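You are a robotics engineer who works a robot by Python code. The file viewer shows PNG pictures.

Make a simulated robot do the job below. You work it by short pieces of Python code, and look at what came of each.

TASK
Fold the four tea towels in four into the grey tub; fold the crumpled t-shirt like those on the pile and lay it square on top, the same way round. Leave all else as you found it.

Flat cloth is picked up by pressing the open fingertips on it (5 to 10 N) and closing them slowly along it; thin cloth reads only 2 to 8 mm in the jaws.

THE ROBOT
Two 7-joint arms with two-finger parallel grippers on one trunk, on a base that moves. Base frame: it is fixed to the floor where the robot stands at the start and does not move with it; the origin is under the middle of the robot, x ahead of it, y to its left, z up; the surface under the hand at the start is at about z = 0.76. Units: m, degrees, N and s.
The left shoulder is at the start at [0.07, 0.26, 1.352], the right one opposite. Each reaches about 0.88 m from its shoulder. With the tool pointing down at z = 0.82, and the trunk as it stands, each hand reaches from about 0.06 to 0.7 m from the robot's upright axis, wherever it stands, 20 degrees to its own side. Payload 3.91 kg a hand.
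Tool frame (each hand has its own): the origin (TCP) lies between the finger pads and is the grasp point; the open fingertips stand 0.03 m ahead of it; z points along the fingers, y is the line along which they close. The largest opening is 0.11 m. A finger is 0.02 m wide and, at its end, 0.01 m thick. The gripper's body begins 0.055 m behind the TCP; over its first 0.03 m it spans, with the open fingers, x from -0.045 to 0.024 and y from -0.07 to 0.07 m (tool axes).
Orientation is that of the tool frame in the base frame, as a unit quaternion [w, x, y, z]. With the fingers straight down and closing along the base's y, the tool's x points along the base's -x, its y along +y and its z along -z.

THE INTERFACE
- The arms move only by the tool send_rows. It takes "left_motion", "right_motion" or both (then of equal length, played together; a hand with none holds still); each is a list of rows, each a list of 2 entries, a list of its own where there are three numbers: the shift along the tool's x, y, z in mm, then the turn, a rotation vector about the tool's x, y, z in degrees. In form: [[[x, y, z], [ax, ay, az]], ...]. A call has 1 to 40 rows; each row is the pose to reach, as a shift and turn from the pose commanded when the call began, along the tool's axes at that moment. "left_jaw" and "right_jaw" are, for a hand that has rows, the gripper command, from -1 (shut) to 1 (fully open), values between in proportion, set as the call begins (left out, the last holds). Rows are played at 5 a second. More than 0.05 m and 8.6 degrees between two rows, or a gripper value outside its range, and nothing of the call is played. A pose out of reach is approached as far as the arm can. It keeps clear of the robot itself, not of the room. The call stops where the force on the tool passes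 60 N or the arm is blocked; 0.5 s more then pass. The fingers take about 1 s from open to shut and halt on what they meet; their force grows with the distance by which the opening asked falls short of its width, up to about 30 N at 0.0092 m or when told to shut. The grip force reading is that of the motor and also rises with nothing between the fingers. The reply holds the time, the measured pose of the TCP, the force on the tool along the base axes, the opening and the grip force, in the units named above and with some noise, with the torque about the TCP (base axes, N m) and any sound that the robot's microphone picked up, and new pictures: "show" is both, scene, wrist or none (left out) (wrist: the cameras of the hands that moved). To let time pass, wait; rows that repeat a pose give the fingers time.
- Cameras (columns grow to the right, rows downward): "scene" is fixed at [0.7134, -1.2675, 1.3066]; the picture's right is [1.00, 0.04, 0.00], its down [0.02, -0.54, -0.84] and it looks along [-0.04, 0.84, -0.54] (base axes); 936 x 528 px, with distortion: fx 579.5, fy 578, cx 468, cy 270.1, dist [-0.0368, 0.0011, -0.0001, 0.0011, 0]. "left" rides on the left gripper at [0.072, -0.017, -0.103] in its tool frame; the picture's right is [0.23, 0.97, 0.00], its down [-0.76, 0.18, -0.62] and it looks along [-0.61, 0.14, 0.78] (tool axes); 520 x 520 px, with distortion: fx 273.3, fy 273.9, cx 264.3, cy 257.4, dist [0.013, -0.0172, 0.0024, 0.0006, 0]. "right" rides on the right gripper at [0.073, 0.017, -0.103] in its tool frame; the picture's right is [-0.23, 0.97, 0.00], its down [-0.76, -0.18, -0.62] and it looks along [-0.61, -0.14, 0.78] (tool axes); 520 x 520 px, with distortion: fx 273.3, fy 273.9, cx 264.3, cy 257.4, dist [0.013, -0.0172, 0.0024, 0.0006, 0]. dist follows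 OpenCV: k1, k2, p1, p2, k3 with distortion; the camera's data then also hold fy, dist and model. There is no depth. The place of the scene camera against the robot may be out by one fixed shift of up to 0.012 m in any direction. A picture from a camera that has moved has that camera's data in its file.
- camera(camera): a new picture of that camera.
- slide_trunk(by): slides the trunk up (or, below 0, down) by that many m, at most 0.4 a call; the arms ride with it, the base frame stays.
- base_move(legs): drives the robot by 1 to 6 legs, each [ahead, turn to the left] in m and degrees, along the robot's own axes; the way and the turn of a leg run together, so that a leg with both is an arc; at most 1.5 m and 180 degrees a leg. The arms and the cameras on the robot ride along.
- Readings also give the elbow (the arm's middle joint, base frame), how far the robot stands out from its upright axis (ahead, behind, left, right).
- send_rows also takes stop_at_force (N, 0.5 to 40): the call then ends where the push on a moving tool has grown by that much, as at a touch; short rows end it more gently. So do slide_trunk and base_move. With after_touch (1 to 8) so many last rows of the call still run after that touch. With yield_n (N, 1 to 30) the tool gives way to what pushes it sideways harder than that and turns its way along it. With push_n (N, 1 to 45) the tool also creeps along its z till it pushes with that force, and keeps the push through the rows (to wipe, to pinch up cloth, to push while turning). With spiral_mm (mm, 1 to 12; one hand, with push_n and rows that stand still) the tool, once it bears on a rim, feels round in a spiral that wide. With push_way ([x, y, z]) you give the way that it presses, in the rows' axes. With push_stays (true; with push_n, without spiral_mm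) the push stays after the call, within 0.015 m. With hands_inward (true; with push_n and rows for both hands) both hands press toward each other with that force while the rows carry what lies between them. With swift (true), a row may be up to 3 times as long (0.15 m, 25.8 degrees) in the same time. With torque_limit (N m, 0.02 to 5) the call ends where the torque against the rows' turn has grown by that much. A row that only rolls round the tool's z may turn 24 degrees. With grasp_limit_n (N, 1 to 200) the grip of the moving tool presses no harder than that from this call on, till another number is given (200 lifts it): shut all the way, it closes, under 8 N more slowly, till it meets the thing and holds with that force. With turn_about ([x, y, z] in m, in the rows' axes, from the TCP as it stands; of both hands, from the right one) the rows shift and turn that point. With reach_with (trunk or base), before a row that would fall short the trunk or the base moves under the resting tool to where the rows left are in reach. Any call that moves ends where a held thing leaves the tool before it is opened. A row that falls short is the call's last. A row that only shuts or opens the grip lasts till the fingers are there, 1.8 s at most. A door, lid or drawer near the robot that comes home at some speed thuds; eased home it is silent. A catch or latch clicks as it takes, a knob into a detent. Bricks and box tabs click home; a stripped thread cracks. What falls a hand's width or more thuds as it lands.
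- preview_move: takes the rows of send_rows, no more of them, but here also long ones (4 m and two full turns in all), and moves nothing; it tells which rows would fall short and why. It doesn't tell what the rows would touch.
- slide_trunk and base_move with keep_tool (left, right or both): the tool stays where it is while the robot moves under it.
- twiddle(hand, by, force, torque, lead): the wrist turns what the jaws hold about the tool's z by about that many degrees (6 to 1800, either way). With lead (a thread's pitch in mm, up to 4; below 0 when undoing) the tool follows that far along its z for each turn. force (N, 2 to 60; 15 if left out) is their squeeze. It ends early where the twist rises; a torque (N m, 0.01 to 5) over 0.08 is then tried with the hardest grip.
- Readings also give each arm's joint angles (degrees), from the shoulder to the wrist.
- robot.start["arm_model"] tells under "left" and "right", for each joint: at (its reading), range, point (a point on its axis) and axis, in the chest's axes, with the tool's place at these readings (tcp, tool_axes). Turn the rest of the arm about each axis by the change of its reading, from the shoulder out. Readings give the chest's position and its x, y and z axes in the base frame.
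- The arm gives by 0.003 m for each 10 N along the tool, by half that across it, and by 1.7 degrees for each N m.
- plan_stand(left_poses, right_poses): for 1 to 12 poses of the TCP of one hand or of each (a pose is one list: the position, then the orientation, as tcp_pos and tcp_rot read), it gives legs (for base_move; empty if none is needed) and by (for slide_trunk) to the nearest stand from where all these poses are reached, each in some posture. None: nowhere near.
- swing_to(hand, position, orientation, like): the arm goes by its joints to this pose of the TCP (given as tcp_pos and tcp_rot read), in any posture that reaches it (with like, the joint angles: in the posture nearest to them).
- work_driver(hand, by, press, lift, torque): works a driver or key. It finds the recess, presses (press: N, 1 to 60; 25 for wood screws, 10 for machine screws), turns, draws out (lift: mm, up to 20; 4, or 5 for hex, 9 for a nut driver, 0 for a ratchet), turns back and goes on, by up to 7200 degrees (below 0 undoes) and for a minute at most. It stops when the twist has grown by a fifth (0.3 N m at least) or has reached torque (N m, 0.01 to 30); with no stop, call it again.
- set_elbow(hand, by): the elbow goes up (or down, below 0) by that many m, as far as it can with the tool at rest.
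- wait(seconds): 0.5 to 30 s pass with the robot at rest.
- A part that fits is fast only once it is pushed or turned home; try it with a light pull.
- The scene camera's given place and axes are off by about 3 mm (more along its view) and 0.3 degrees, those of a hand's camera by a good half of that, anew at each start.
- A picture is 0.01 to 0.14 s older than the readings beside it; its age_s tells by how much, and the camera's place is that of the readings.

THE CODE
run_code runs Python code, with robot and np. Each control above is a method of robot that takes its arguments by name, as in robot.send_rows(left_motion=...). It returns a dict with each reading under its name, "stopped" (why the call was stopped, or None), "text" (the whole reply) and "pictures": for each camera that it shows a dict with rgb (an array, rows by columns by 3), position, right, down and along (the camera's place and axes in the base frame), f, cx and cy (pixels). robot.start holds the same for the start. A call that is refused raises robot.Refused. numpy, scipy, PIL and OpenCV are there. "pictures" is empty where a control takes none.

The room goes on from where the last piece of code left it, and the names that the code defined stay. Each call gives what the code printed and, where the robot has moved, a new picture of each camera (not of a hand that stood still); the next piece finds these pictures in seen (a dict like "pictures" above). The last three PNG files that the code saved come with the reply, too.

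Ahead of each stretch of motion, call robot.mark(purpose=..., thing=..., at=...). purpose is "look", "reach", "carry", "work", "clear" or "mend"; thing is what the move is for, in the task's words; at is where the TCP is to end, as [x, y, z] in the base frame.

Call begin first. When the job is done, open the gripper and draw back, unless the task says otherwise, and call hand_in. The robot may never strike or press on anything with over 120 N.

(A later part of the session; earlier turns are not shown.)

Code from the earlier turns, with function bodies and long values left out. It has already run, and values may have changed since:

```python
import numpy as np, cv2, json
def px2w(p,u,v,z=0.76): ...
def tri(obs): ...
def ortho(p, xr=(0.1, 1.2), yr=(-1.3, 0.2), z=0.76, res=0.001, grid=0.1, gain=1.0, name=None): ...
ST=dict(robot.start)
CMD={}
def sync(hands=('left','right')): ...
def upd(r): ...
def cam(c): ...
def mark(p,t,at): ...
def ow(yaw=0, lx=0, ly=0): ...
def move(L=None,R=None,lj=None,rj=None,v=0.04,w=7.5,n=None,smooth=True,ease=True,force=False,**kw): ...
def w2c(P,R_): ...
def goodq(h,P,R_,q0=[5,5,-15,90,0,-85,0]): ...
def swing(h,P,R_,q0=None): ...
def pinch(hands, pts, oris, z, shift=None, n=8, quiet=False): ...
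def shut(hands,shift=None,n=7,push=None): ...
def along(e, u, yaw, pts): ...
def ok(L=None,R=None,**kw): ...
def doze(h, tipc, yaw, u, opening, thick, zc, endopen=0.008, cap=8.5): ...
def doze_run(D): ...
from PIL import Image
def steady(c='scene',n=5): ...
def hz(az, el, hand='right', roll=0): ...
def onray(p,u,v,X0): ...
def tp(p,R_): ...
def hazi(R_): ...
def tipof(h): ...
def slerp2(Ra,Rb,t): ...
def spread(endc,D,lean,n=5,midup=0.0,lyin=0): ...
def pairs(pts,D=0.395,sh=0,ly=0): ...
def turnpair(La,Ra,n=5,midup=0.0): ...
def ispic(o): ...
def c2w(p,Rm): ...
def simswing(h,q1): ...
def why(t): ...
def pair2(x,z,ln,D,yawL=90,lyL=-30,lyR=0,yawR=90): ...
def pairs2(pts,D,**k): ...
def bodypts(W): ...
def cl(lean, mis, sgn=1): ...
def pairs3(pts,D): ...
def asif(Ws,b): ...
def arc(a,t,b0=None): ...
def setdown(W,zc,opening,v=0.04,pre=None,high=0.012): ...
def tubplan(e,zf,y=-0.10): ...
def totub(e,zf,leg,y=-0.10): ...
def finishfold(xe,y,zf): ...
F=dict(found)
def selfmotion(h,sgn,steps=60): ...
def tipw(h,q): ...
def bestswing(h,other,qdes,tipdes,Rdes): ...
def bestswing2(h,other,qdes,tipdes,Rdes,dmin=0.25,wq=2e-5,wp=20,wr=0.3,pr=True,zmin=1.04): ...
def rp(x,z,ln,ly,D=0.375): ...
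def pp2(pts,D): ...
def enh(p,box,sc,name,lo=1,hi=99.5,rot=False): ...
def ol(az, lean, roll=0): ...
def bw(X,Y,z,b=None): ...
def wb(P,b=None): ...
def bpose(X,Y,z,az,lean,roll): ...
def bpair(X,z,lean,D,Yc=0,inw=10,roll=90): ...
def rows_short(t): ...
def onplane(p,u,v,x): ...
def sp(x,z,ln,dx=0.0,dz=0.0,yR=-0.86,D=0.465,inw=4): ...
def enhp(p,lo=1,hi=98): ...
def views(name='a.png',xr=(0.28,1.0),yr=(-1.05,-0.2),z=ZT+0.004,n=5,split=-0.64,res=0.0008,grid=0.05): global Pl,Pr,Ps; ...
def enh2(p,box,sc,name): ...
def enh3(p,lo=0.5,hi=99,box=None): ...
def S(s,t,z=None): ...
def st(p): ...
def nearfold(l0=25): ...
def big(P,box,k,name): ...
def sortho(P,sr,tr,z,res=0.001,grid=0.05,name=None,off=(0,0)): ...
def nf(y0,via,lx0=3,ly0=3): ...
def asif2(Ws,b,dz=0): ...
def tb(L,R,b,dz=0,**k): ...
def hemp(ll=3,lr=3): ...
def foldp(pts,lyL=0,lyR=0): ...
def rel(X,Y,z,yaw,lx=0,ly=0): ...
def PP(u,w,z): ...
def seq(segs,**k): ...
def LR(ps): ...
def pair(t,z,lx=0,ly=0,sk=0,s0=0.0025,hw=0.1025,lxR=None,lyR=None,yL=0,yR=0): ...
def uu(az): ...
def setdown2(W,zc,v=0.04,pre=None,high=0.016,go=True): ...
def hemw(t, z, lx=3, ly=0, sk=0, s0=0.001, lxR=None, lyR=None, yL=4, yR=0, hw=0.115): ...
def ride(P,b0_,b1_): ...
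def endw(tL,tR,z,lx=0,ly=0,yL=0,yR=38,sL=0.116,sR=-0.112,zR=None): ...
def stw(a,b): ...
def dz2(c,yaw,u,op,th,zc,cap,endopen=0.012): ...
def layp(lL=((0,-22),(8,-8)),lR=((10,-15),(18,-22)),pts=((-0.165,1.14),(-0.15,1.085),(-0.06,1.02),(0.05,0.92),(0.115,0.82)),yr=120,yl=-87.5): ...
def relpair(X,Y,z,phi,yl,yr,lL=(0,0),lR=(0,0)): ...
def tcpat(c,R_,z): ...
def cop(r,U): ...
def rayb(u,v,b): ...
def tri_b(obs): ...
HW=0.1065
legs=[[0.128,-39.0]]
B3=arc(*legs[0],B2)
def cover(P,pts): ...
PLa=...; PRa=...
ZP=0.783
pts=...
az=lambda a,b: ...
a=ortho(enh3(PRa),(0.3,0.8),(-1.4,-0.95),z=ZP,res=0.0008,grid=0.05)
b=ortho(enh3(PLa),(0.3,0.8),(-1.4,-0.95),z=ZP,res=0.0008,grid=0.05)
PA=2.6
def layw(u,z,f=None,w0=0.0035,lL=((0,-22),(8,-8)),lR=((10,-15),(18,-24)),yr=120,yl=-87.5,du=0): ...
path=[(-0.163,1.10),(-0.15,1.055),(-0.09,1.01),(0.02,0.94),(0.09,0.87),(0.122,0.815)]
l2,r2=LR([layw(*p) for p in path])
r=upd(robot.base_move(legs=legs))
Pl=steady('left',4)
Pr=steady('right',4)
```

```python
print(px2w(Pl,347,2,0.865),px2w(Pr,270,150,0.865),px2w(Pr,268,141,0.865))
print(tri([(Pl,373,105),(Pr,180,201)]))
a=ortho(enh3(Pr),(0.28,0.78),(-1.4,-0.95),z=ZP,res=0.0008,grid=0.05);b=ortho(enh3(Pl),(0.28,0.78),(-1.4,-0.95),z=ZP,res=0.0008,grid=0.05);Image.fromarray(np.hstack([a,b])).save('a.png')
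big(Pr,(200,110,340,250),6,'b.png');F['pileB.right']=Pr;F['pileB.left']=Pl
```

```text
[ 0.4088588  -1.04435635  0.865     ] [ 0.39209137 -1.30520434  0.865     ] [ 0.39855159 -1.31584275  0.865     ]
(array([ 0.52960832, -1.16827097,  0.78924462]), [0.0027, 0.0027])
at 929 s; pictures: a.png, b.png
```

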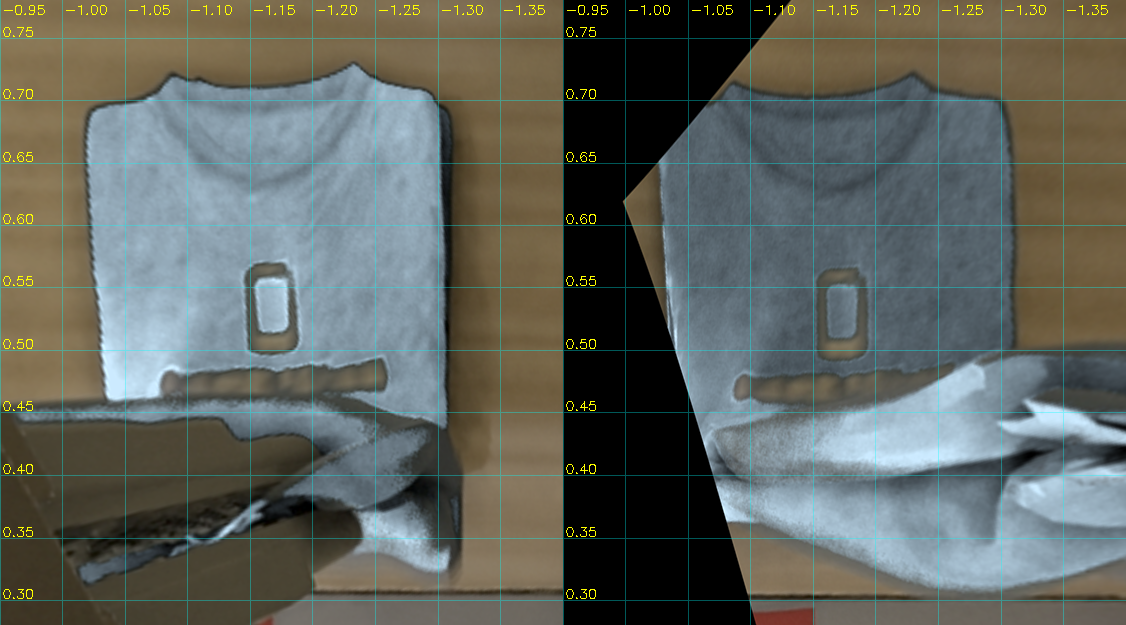

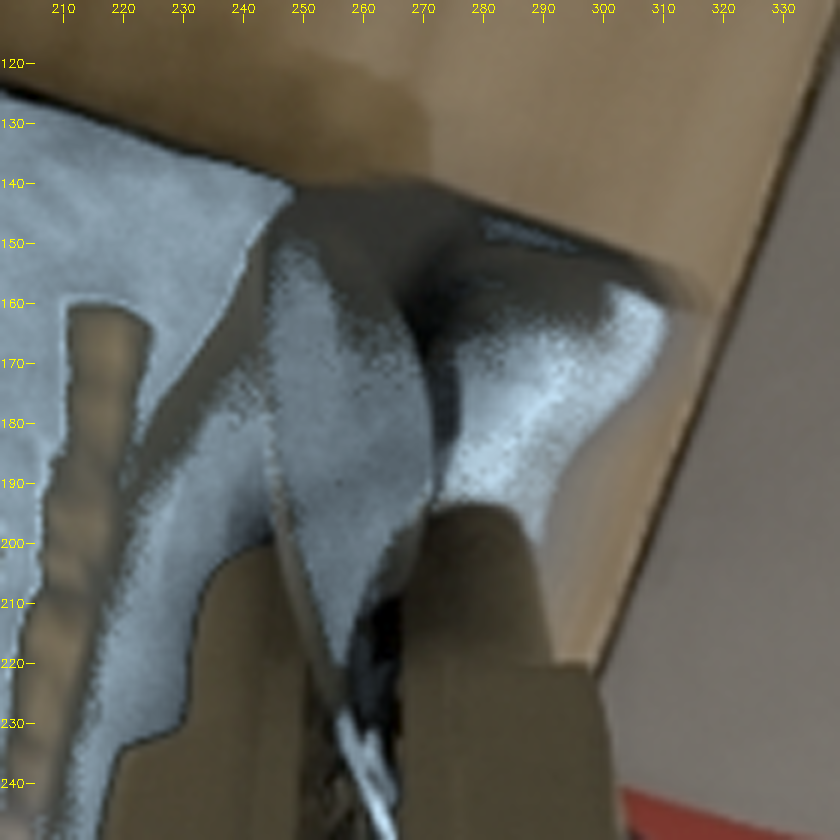

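```python
ims=[]
for k in range(4):
    p=cam('left');q=cam('right');ims.append(np.vstack([enh3(p)['rgb'][0:130,260:420],enh3(q)['rgb'][100:230,200:360]]))
    if k<3: upd(robot.wait(seconds=0.6))
Image.fromarray(np.hstack(ims)).resize((1600,650),Image.LANCZOS).save('a.png');Pl,Pr=p,q
```

```text
at 931 s; pictures: scene, a.png
```

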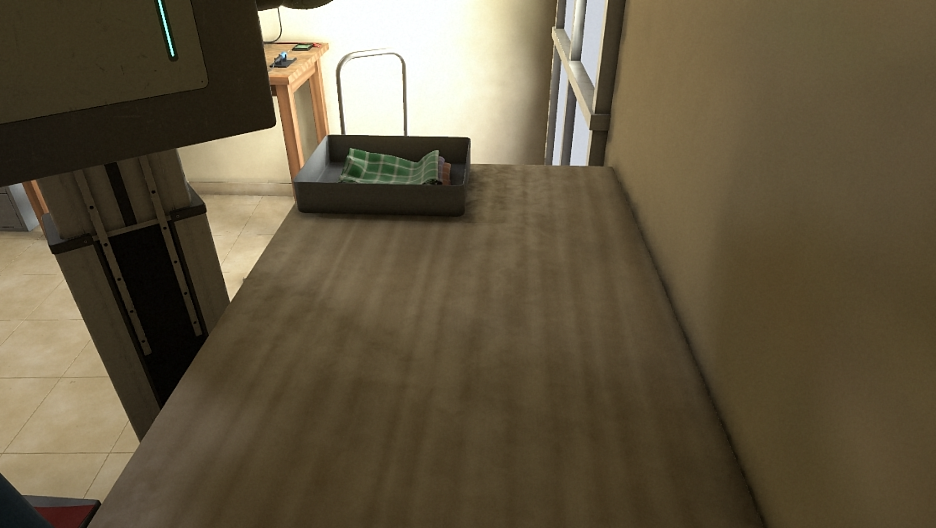

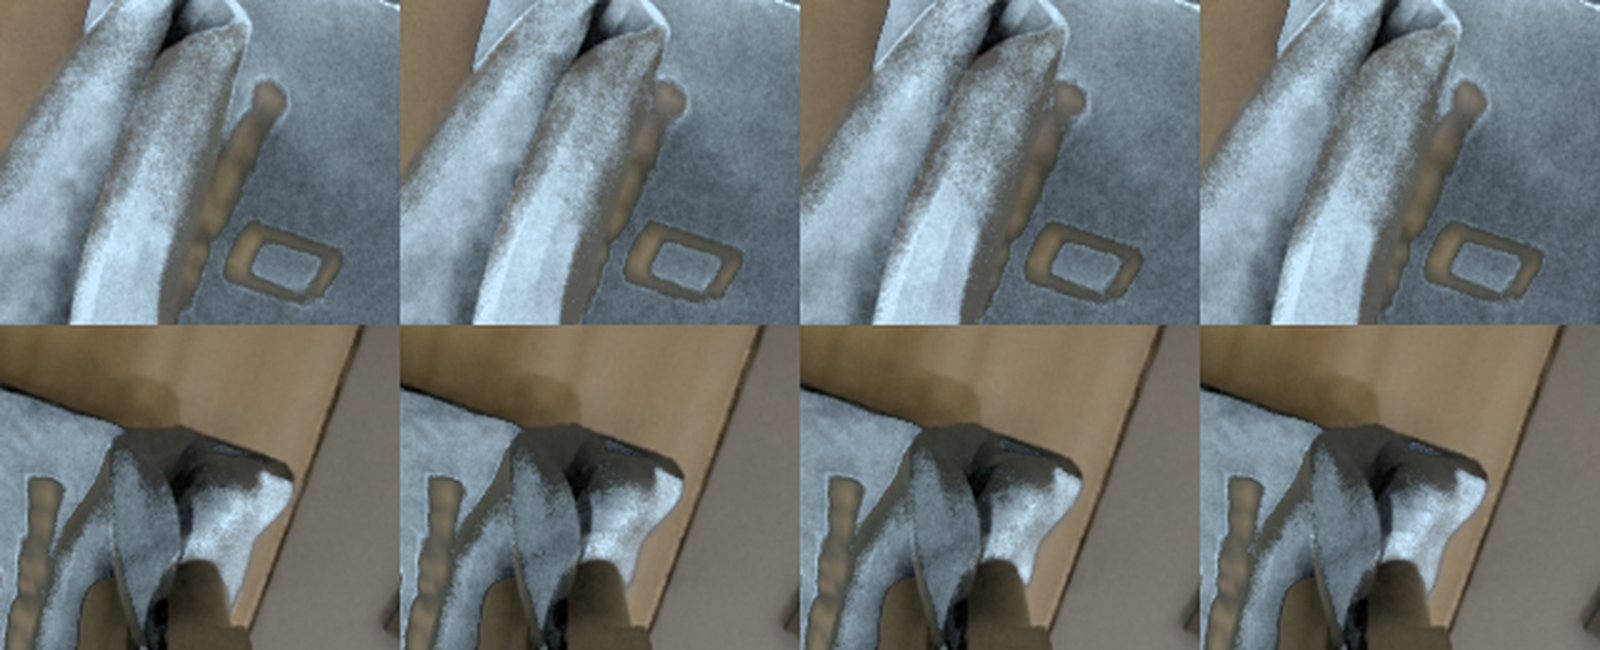

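```python
def layw(u,z,w0=0.0045,lL=((-8,-26),(6,-8)),lR=((2,-15),(16,-24)),yr=120,yl=-87.5,du=0):
    f=np.clip((u+0.21)/0.33,0,1)
    a=np.array(lL[0])*(1-f)+np.array(lL[1])*f;c=np.array(lR[0])*(1-f)+np.array(lR[1])*f
    return tp(PP(u+du,w0+HW,z),ow(yl,*a)),tp(PP(u-du,w0-HW,z),ow(yr,*c))
for u0 in (-0.21,-0.2,-0.19):
  for lL0 in ((-8,-26),(-12,-30),(0,-26),(-14,-22)):
    path=[(u0,1.10),(u0,1.07),(u0+0.02,1.056),(-0.12,1.04),(-0.05,1.005),(0.03,0.945),(0.09,0.875),(0.122,0.815)]
    l2,r2=LR([layw(*p,lL=(lL0,(6,-8)),du=-0.003 if p[0]<-0.15 else 0) for p in path]);print(u0,lL0,rows_short(ok(L=l2,R=r2)[1]))
```

```text
-0.21 (-8, -26) right hand would fall short: row 15 joint 3 at its end (1 is at the shoulder)
-0.21 (-12, -30) right hand would fall short: row 15 joint 3 at its end (1 is at the shoulder)
-0.21 (0, -26) left hand would fall short: row 1 ; right hand would fall short: row 15 the arm would meet the robot's body ; joint 3 at its end (1 is at the shoulder)
-0.21 (-14, -22) right hand would fall short: row 15 joint 3 at its end (1 is at the shoulder)
-0.2 (-8, -26) right hand would fall short: row 15 joint 3 at its end (1 is at the shoulder)
-0.2 (-12, -30) right hand would fall short: row 15 joint 3 at its end (1 is at the shoulder)
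-0.2 (0, -26) left hand would fall short: row 2 ; right hand would fall short: row 15 the arm would meet the robot's body ; joint 3 at its end (1 is at the shoulder)
-0.2 (-14, -22) right hand would fall short: row 15 joint 3 at its end (1 is at the shoulder)
-0.19 (-8, -26) right hand would fall short: row 14 joint 3 at its end (1 is at the shoulder)
-0.19 (-12, -30) right hand would fall short: row 15 joint 3 at its end (1 is at the shoulder)
-0.19 (0, -26) right hand would fall short: row 14 joint 3 at its end (1 is at the shoulder)
-0.19 (-14, -22) right hand would fall short: row 15 joint 3 at its end (1 is at the shoulder)
at 931 s; pictures: scene
```

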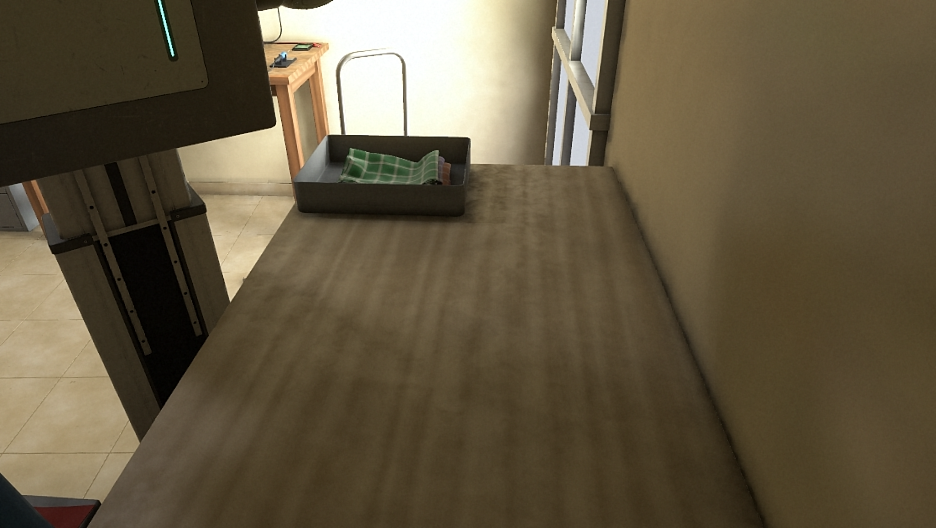

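```python
path=[(-0.2,1.105),(-0.204,1.072),(-0.175,1.056),(-0.11,1.03),(-0.05,0.987)]
l2,r2=LR([layw(*p,du=-0.003 if p[0]<-0.15 else 0) for p in path]);o,t=ok(L=l2,R=r2);print(rows_short(t))
mark('carry','folded t-shirt',layw(0.118,0.81)[0][0])
if o:
    r=move(L=l2[:2],R=r2[:2],lj=0,rj=0,v=0.012,quiet=True)
    p1=cam('left');q1=cam('right')
    r=move(L=l2[2:],R=r2[2:],lj=0,rj=0,v=0.018,quiet=True);print(r['left_opening'],r['right_opening'],r['left_contact_force'],r['right_contact_force'])
Pl=steady('left',4);Pr=steady('right',4)
a=ortho(enh3(Pr),(0.28,0.78),(-1.4,-0.95),z=ZP+0.008,res=0.0008,grid=0.05);b=ortho(enh3(Pl),(0.28,0.78),(-1.4,-0.95),z=ZP+0.008,res=0.0008,grid=0.05);Image.fromarray(np.hstack([a,b])).save('a.png')
Image.fromarray(np.hstack([enh3(p1)['rgb'][:320],enh3(q1)['rgb'][:320]])).resize((1560,480),Image.LANCZOS).save('b.png')
```

```text
OK
0.0068 0.0061 [0.6, -0.4, -0.9] [0.5, 1.0, 0.0]
at 937 s; pictures: scene, right, left, a.png, b.png
```

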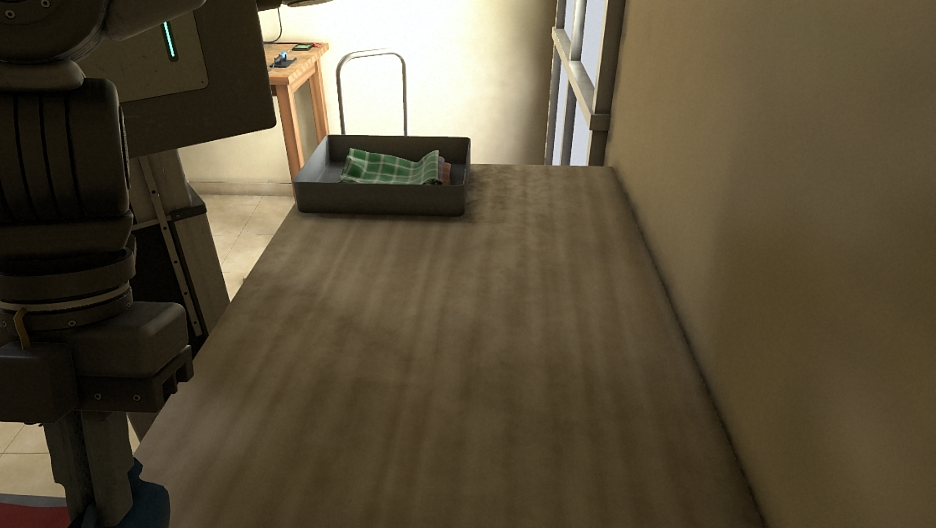

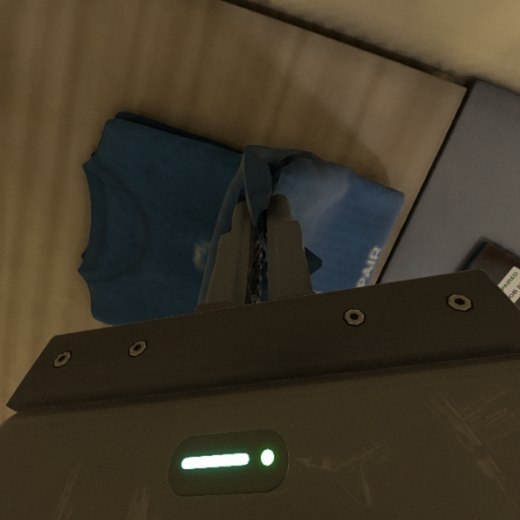

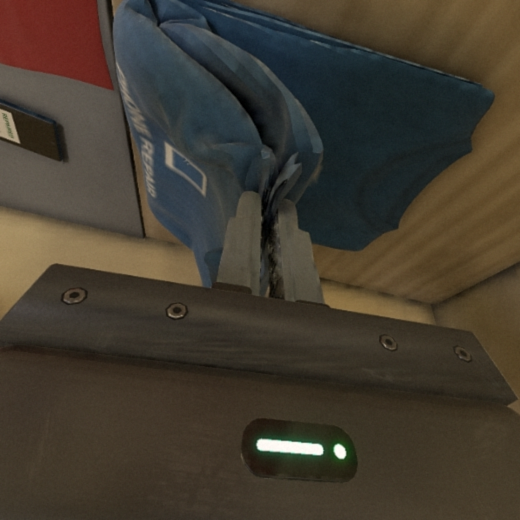

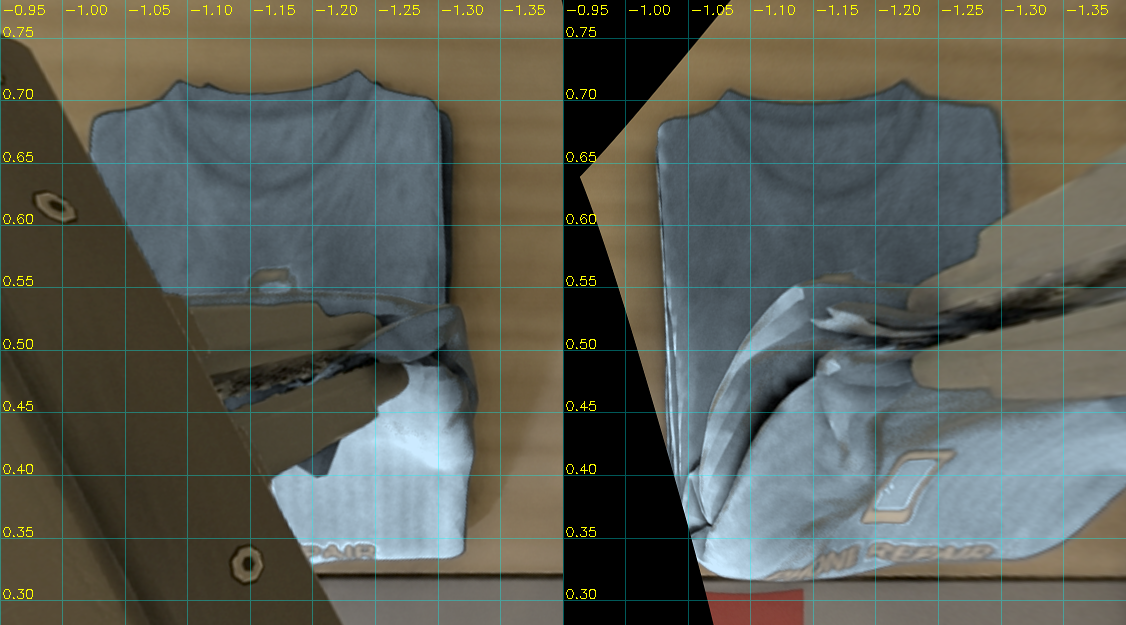

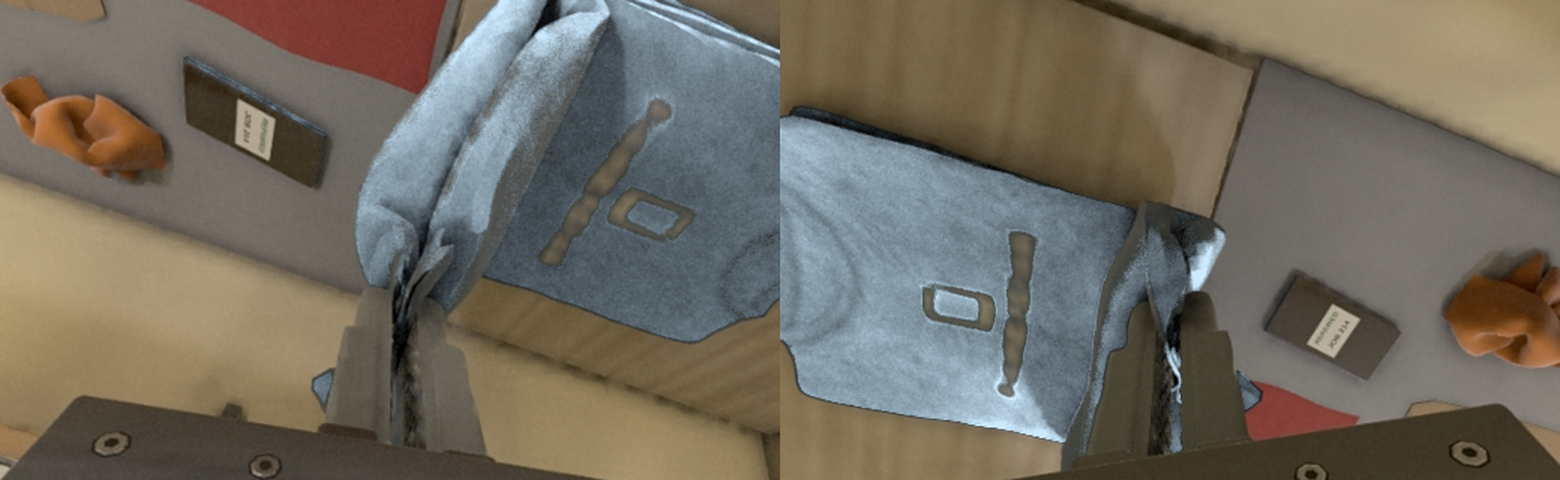

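```python
for lR1 in ((16,-24),(18,-28),(20,-32),(24,-34)):
    path=[(0.03,0.93),(0.085,0.872),(0.115,0.825),(0.125,0.80)]
    l2,r2=LR([layw(*p,lR=((2,-15),lR1)) for p in path]);o,t=ok(L=l2,R=r2);print(lR1,rows_short(t),tb(l2,r2,ST['robot x, y, heading'],-0.05))
l2,r2=LR([layw(*p,lR=((2,-15),(18,-26))) for p in [(0.03,0.93),(0.085,0.877)]])
r=move(L=l2,R=r2,lj=0,rj=0,v=0.018,quiet=True);print(r['left_opening'],r['right_opening'],r['left_contact_force'],r['right_contact_force'],r['left_joint angles'],r['right_joint angles'],r['chest position'])
Pl=steady('left',4);Pr=steady('right',4)
a=ortho(enh3(Pr),(0.28,0.78),(-1.4,-0.95),z=ZP+0.012,res=0.0008,grid=0.05);b=ortho(enh3(Pl),(0.28,0.78),(-1.4,-0.95),z=ZP+0.012,res=0.0008,grid=0.05);Image.fromarray(np.hstack([a,b])).save('a.png')
```

```text
(16, -24) right hand would fall short: row 7 joint 3 at its end (1 is at the shoulder) (True, 'OK')
(18, -28) OK (True, 'OK')
(20, -32) OK (True, 'OK')
(24, -34) OK (True, 'OK')
0.0068 0.0061 [0.1, -0.3, -0.8] [-0.1, 1.0, 0.1] [94.8, -3.5, -118.9, 72.9, -58.1, 3.1, 132.0] [88.8, 0.4, -122.3, 47.1, -49.2, -5.4, -26.5] [0.232, -0.5973, 1.2475]
at 943 s; pictures: scene, right, left, a.png
```

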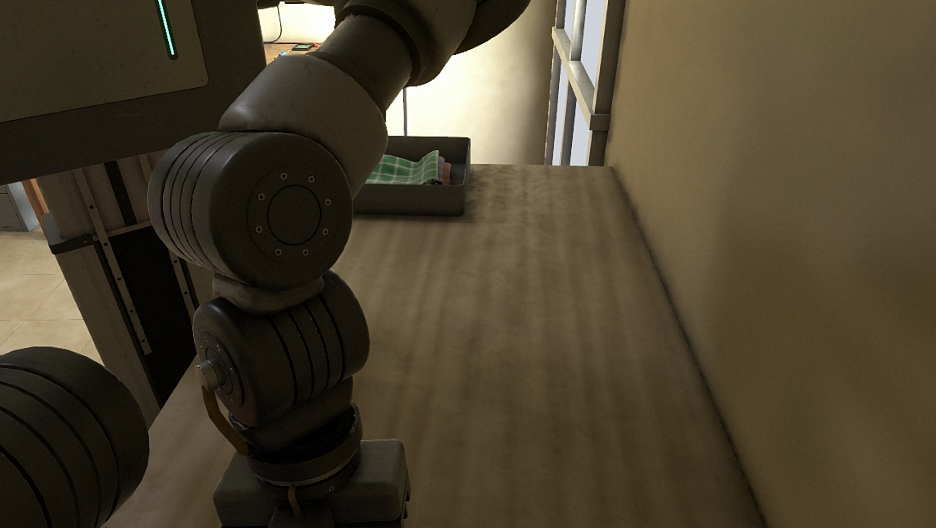

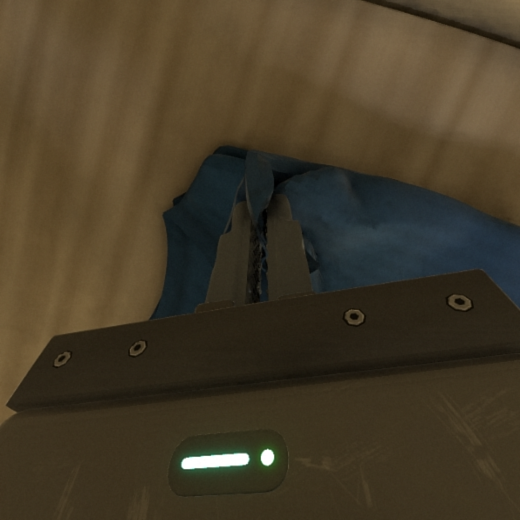

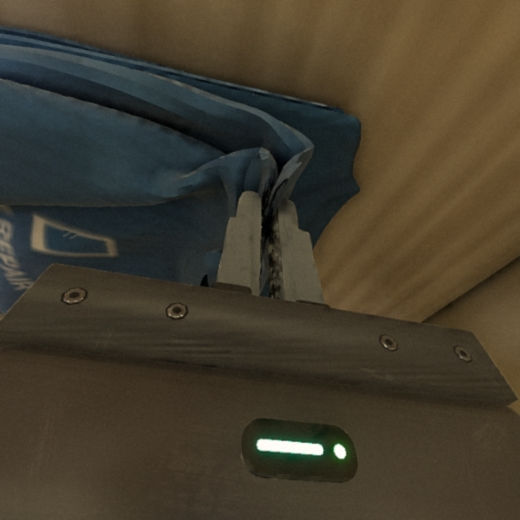

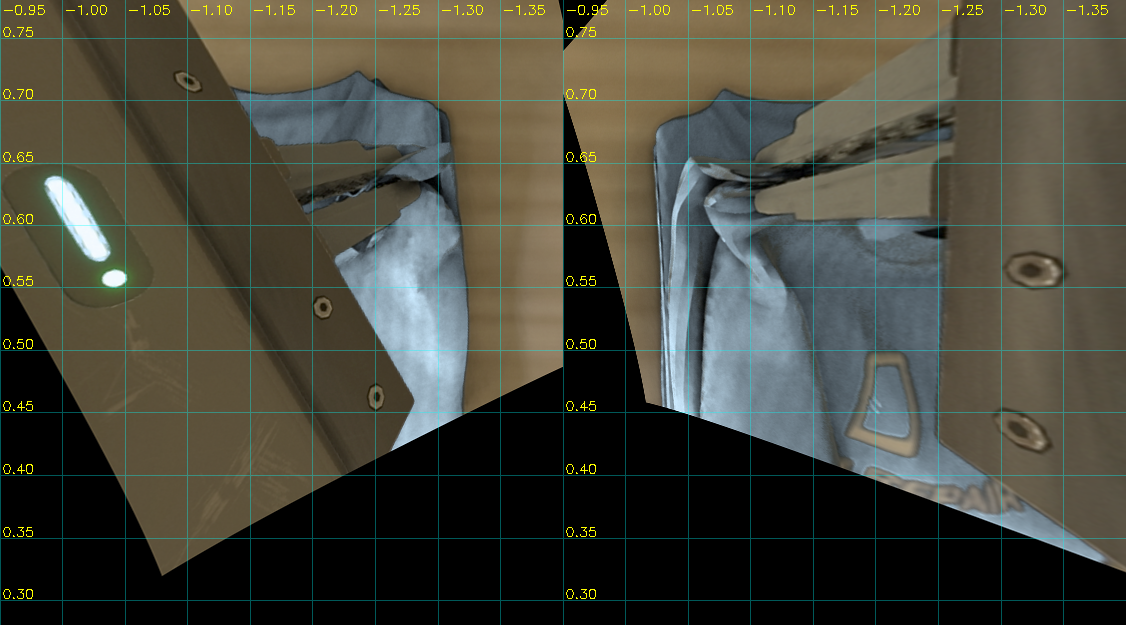

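```python
def finw(u,z,lL,lR,w0=0.011,yl=-87.5,yr=118,du=0): return tp(PP(u+du,w0+HW,z),ow(yl,*lL)),tp(PP(u-du,w0-HW,z),ow(yr,*lR))
bb=ST['robot x, y, heading']
A=finw(0.112,0.872,(4,-9),(17,-26))
for lL,lR in [((-12,-6),(0,-28)),((-8,-6),(4,-26)),((-4,-6),(8,-26)),((0,-6),(12,-26))]:
    Bp=finw(0.13,0.806,lL,lR);Cp=finw(0.16,0.825,(lL[0]+4,lL[1]),(lR[0]+8,lR[1]-2))
    o,t=seq([(bb,0,[A[0]],[A[1]]),(bb,-0.06,[Bp[0],Cp[0]],[Bp[1],Cp[1]])]);print(lL,lR,t)
    if o: break
if o:
    mark('carry','folded t-shirt',Bp[0][0])
    move(L=[A[0]],R=[A[1]],lj=0,rj=0,v=0.015,quiet=True)
    r=upd(robot.slide_trunk(by=-0.06));sync()
    r=move(L=[Bp[0]],R=[Bp[1]],lj=0,rj=0,v=0.01,w=5,quiet=True);print(r['left_opening'],r['right_opening'],r['left_contact_force'],r['right_contact_force'],r['chest position'])
Pl=steady('left',4);Pr=steady('right',4)
a=ortho(enh3(Pr),(0.4,0.8),(-1.4,-0.95),z=ZP+0.012,res=0.0007,grid=0.05);b=ortho(enh3(Pl),(0.4,0.8),(-1.4,-0.95),z=ZP+0.012,res=0.0007,grid=0.05);Image.fromarray(np.hstack([a,b])).save('a.png')
```

```text
(-12, -6) (0, -28) right hand would fall short: row 4 the arm is stretched
(-8, -6) (4, -26) right hand would fall short: row 4 the arm is stretched
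(-4, -6) (8, -26) OK
!! left off [-0.0062 -0.0004  0.0055] 0.9
0.0078 0.0061 [-6.3, 0.4, 16.3] [1.4, -1.3, 10.3] [0.2291, -0.5944, 1.1858]
at 948 s; pictures: scene, right, left, a.png
```

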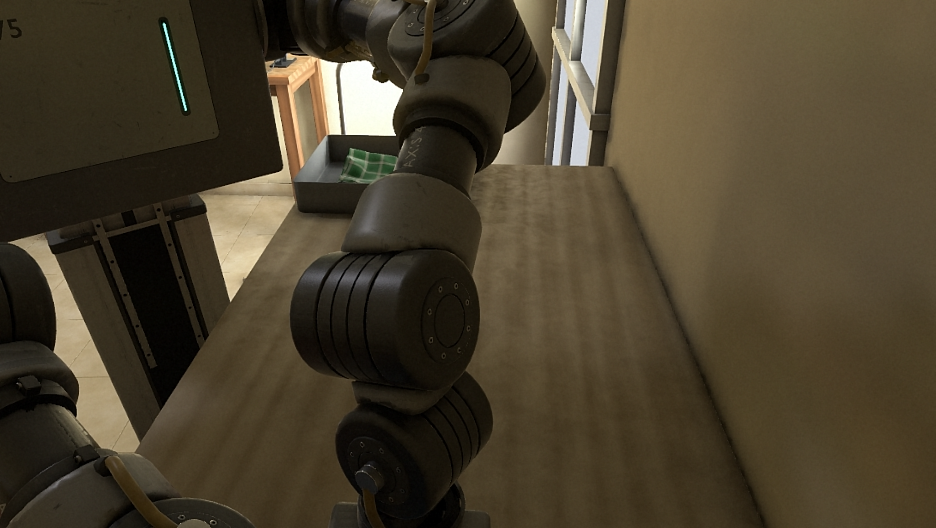

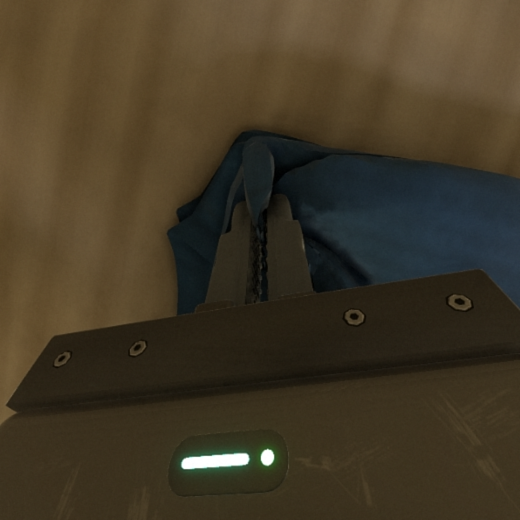

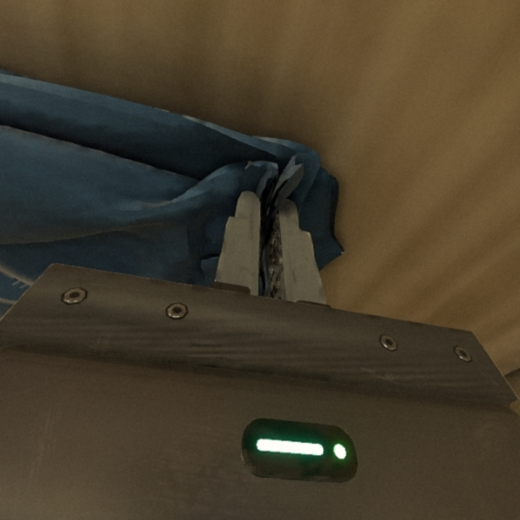

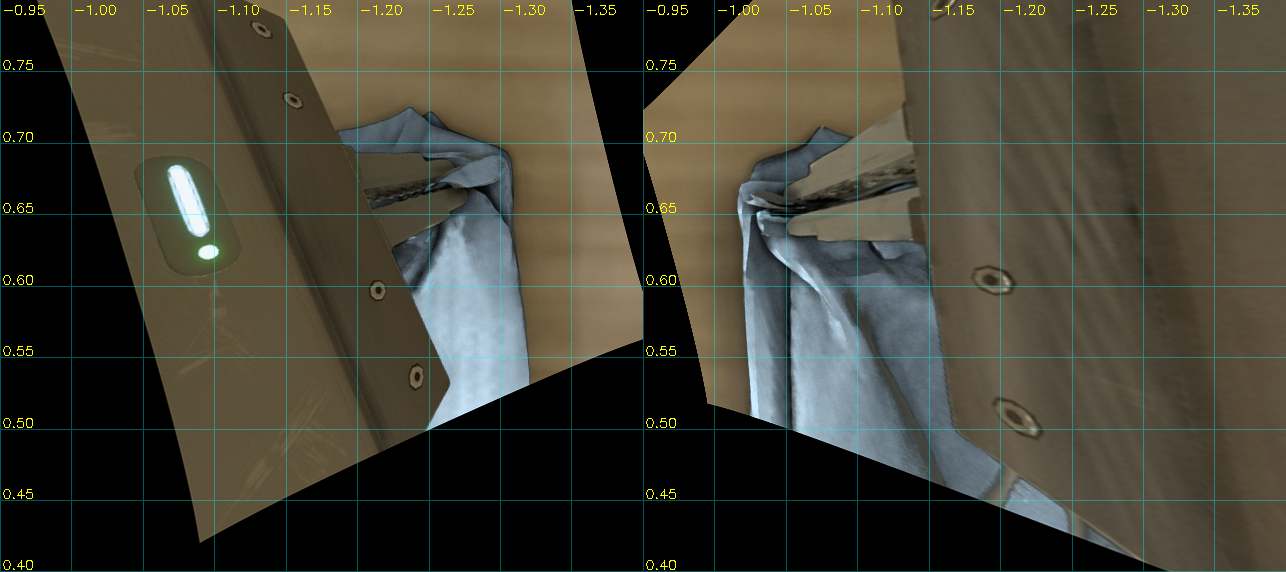

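```python
print(ST['left_wrist_torque'],ST['right_wrist_torque'])
Bq=finw(0.131,0.819,(-4,-6),(10,-26),yr=66)
Bm=finw(0.13,0.818,(-4,-6),(9,-26),yr=110)
o,t=ok(L=[Bm[0],Bq[0]],R=[Bm[1],Bq[1]]);print(rows_short(t))
mark('carry','folded t-shirt',Bq[0][0])
if o: r=move(L=[Bm[0],Bq[0]],R=[Bm[1],Bq[1]],lj=0,rj=0,v=0.01,w=7,quiet=True);print(r['left_opening'],r['right_opening'],r['left_contact_force'],r['right_contact_force'],r['right_joint angles'])
Pl=steady('left',4);Pr=steady('right',4)
a=ortho(enh3(Pr),(0.4,0.8),(-1.4,-0.95),z=ZP+0.012,res=0.0007,grid=0.05);b=ortho(enh3(Pl),(0.4,0.8),(-1.4,-0.95),z=ZP+0.012,res=0.0007,grid=0.05);Image.fromarray(np.hstack([a,b])).save('a.png')
Image.fromarray(np.hstack([enh3(Pl)['rgb'][:320],enh3(Pr)['rgb'][:320]])).resize((1560,480),Image.LANCZOS).save('b.png')
```

```text
[-0.14, 0.41, -0.01] [-0.23, 0.02, -0.02]
OK
!! left off [ 0.0035  0.0002 -0.0054] 0.6
0.0076 0.0061 [-4.0, -0.6, 7.1] [-0.2, 1.1, 1.1] [63.5, -10.6, -30.6, 28.1, -8.9, -69.4, -80.2]
at 952 s; pictures: scene, right, left, a.png, b.png
```

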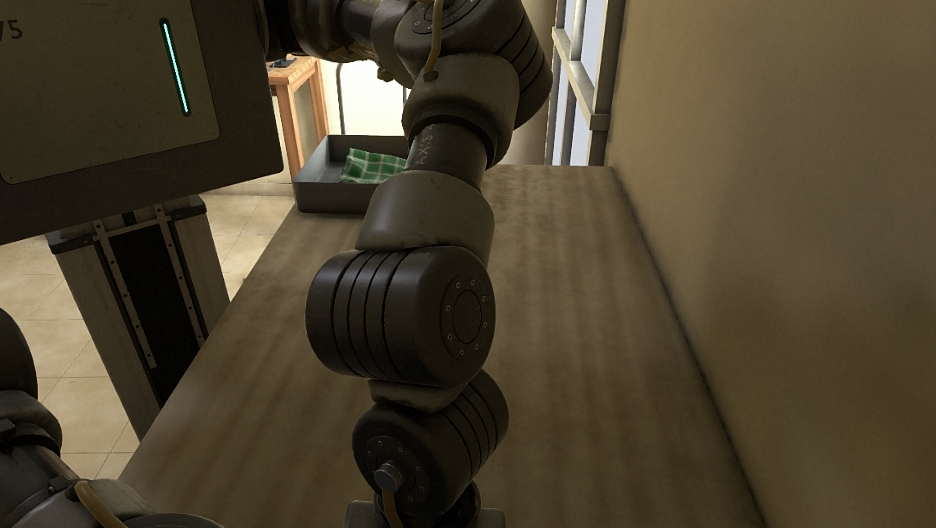

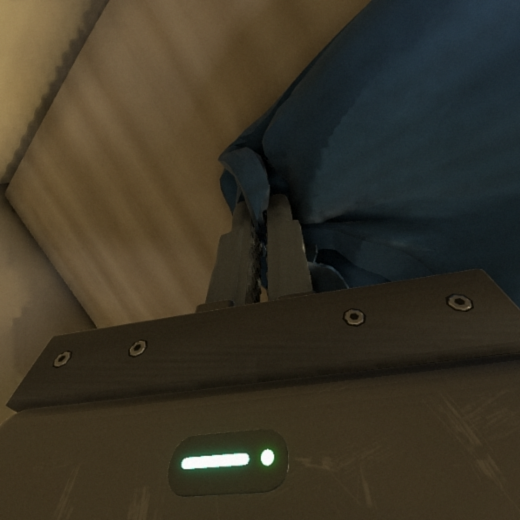

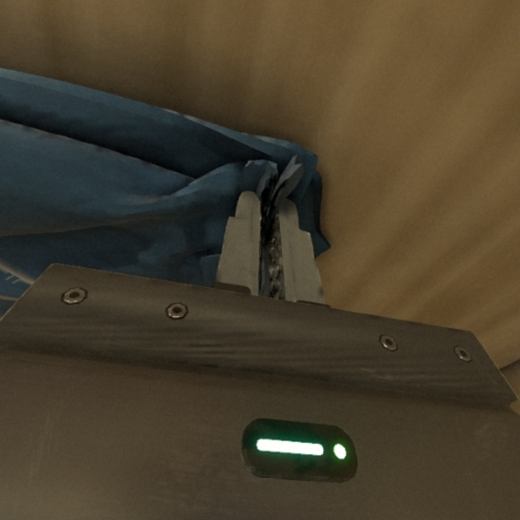

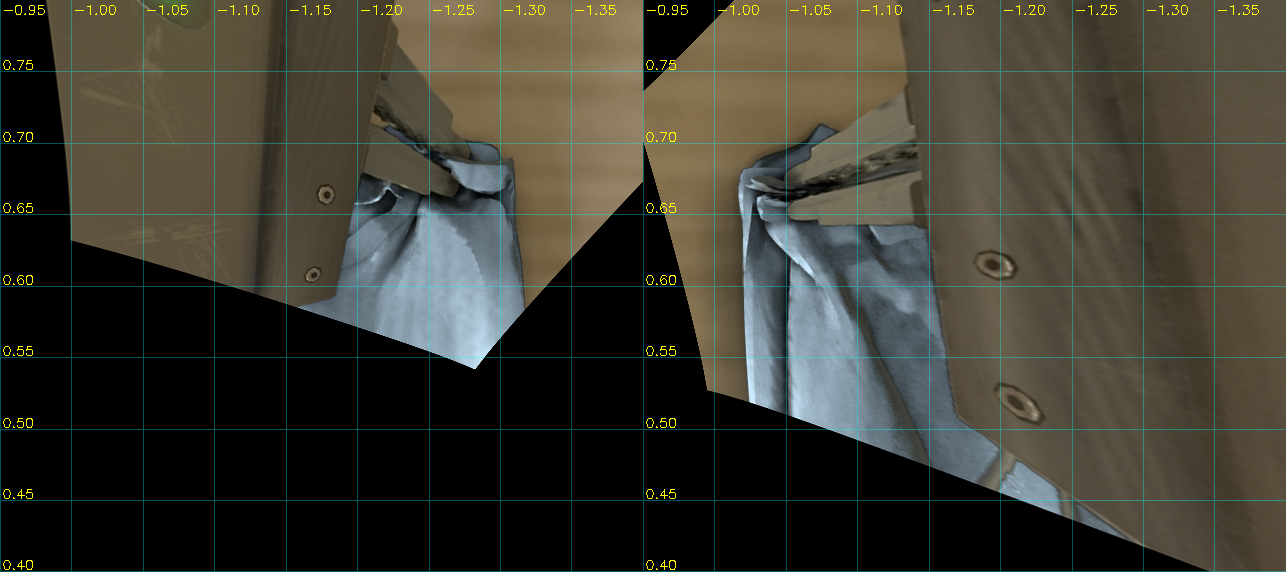

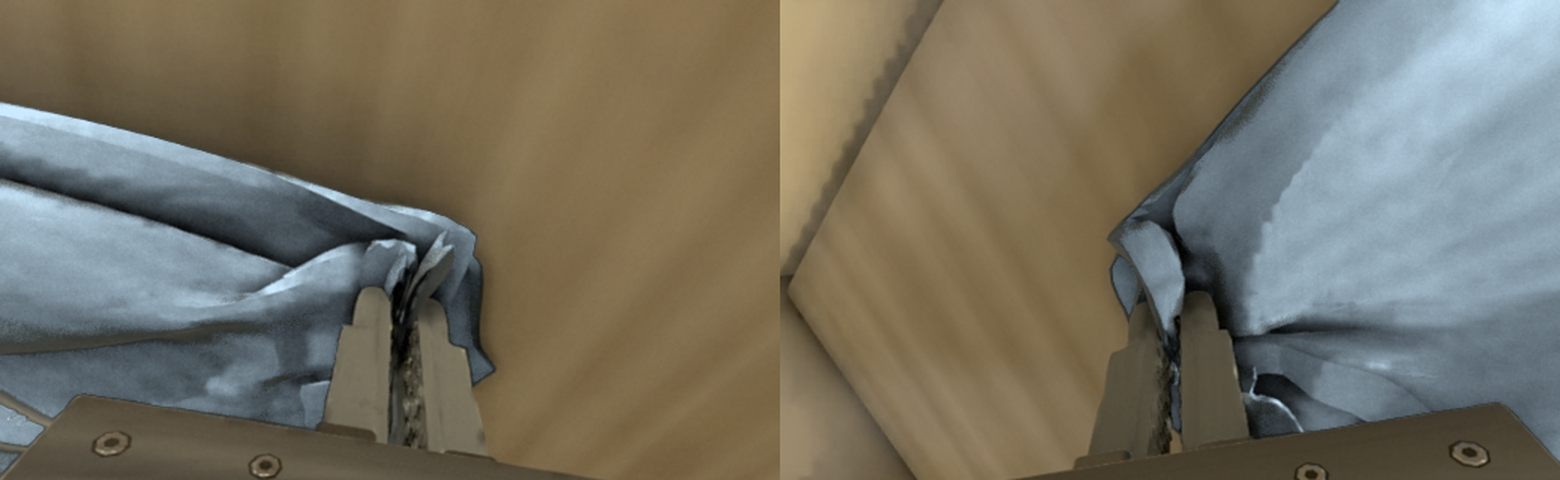

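```python
pL=tipof('left');pR=tipof('right');print(pL,pR,np.array(ST['left_tcp_pos'])-CMD['left'][0],np.array(ST['right_tcp_pos'])-CMD['right'][0])
dL=np.r_[uu(2.6),0];dR=np.r_[uu(-20),0]
for lR in [((14,-26),(20,-28),(24,-30),(24,-30)),((16,-28),(24,-30),(28,-32),(28,-32)),((18,-30),(26,-34),(32,-36),(32,-36))]:
    L=[tp(pL+dL*a+[0,0,z],ow(-87.5,lx,-6)) for a,z,lx in [(0.017,0.008,-2),(0.045,0.009,2),(0.062,0.022,5),(0.055,0.07,5)]]
    R=[tp(pR+dR*a+[0,0,z],ow(66,*l_)) for (a,z),l_ in zip([(0.017,0.004),(0.045,0.006),(0.06,0.02),(0.05,0.07)],lR)]
    o,t=ok(L=L,R=R);print(lR,rows_short(t))
    if o: break
if o:
    mark('clear','folded t-shirt',L[-1][0])
    r=move(L=L[:1],R=R[:1],lj=0.04,rj=0.04,n=2,quiet=True);print(r['left_contact_force'],r['right_contact_force'])
    r=move(L=L[1:],R=R[1:],lj=0.04,rj=0.04,v=0.014,quiet=True);print(r['left_contact_force'],r['right_contact_force'])
Pl=steady('left',4);Pr=steady('right',4)
a=ortho(enh3(Pr),(0.4,0.8),(-1.4,-0.95),z=ZP+0.02,res=0.0007,grid=0.05);b=ortho(enh3(Pl),(0.4,0.8),(-1.4,-0.95),z=ZP+0.02,res=0.0007,grid=0.05);Image.fromarray(np.hstack([a,b])).save('a.png')
Image.fromarray(np.hstack([enh3(Pl)['rgb'][:320],enh3(Pr)['rgb'][:320]])).resize((1560,480),Image.LANCZOS).save('b.png')
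```

```text
[ 0.66401113 -1.04943331  0.81363729] [ 0.67019731 -1.26245914  0.819     ] [0. 0. 0.] [-1.06518102e-03  7.56026039e-05 -2.62355142e-03]
((14, -26), (20, -28), (24, -30), (24, -30)) right hand would fall short: row 2 the arm is stretched
((16, -28), (24, -30), (28, -32), (28, -32)) OK
[0.3, 0.6, 0.3] [0.5, 0.6, 2.4]
!! left off [ 0.0032 -0.0005 -0.0054] 0.4
[0.4, 0.4, -0.5] [0.6, 0.6, -0.1]
at 960 s; pictures: scene, right, left, a.png, b.png
```

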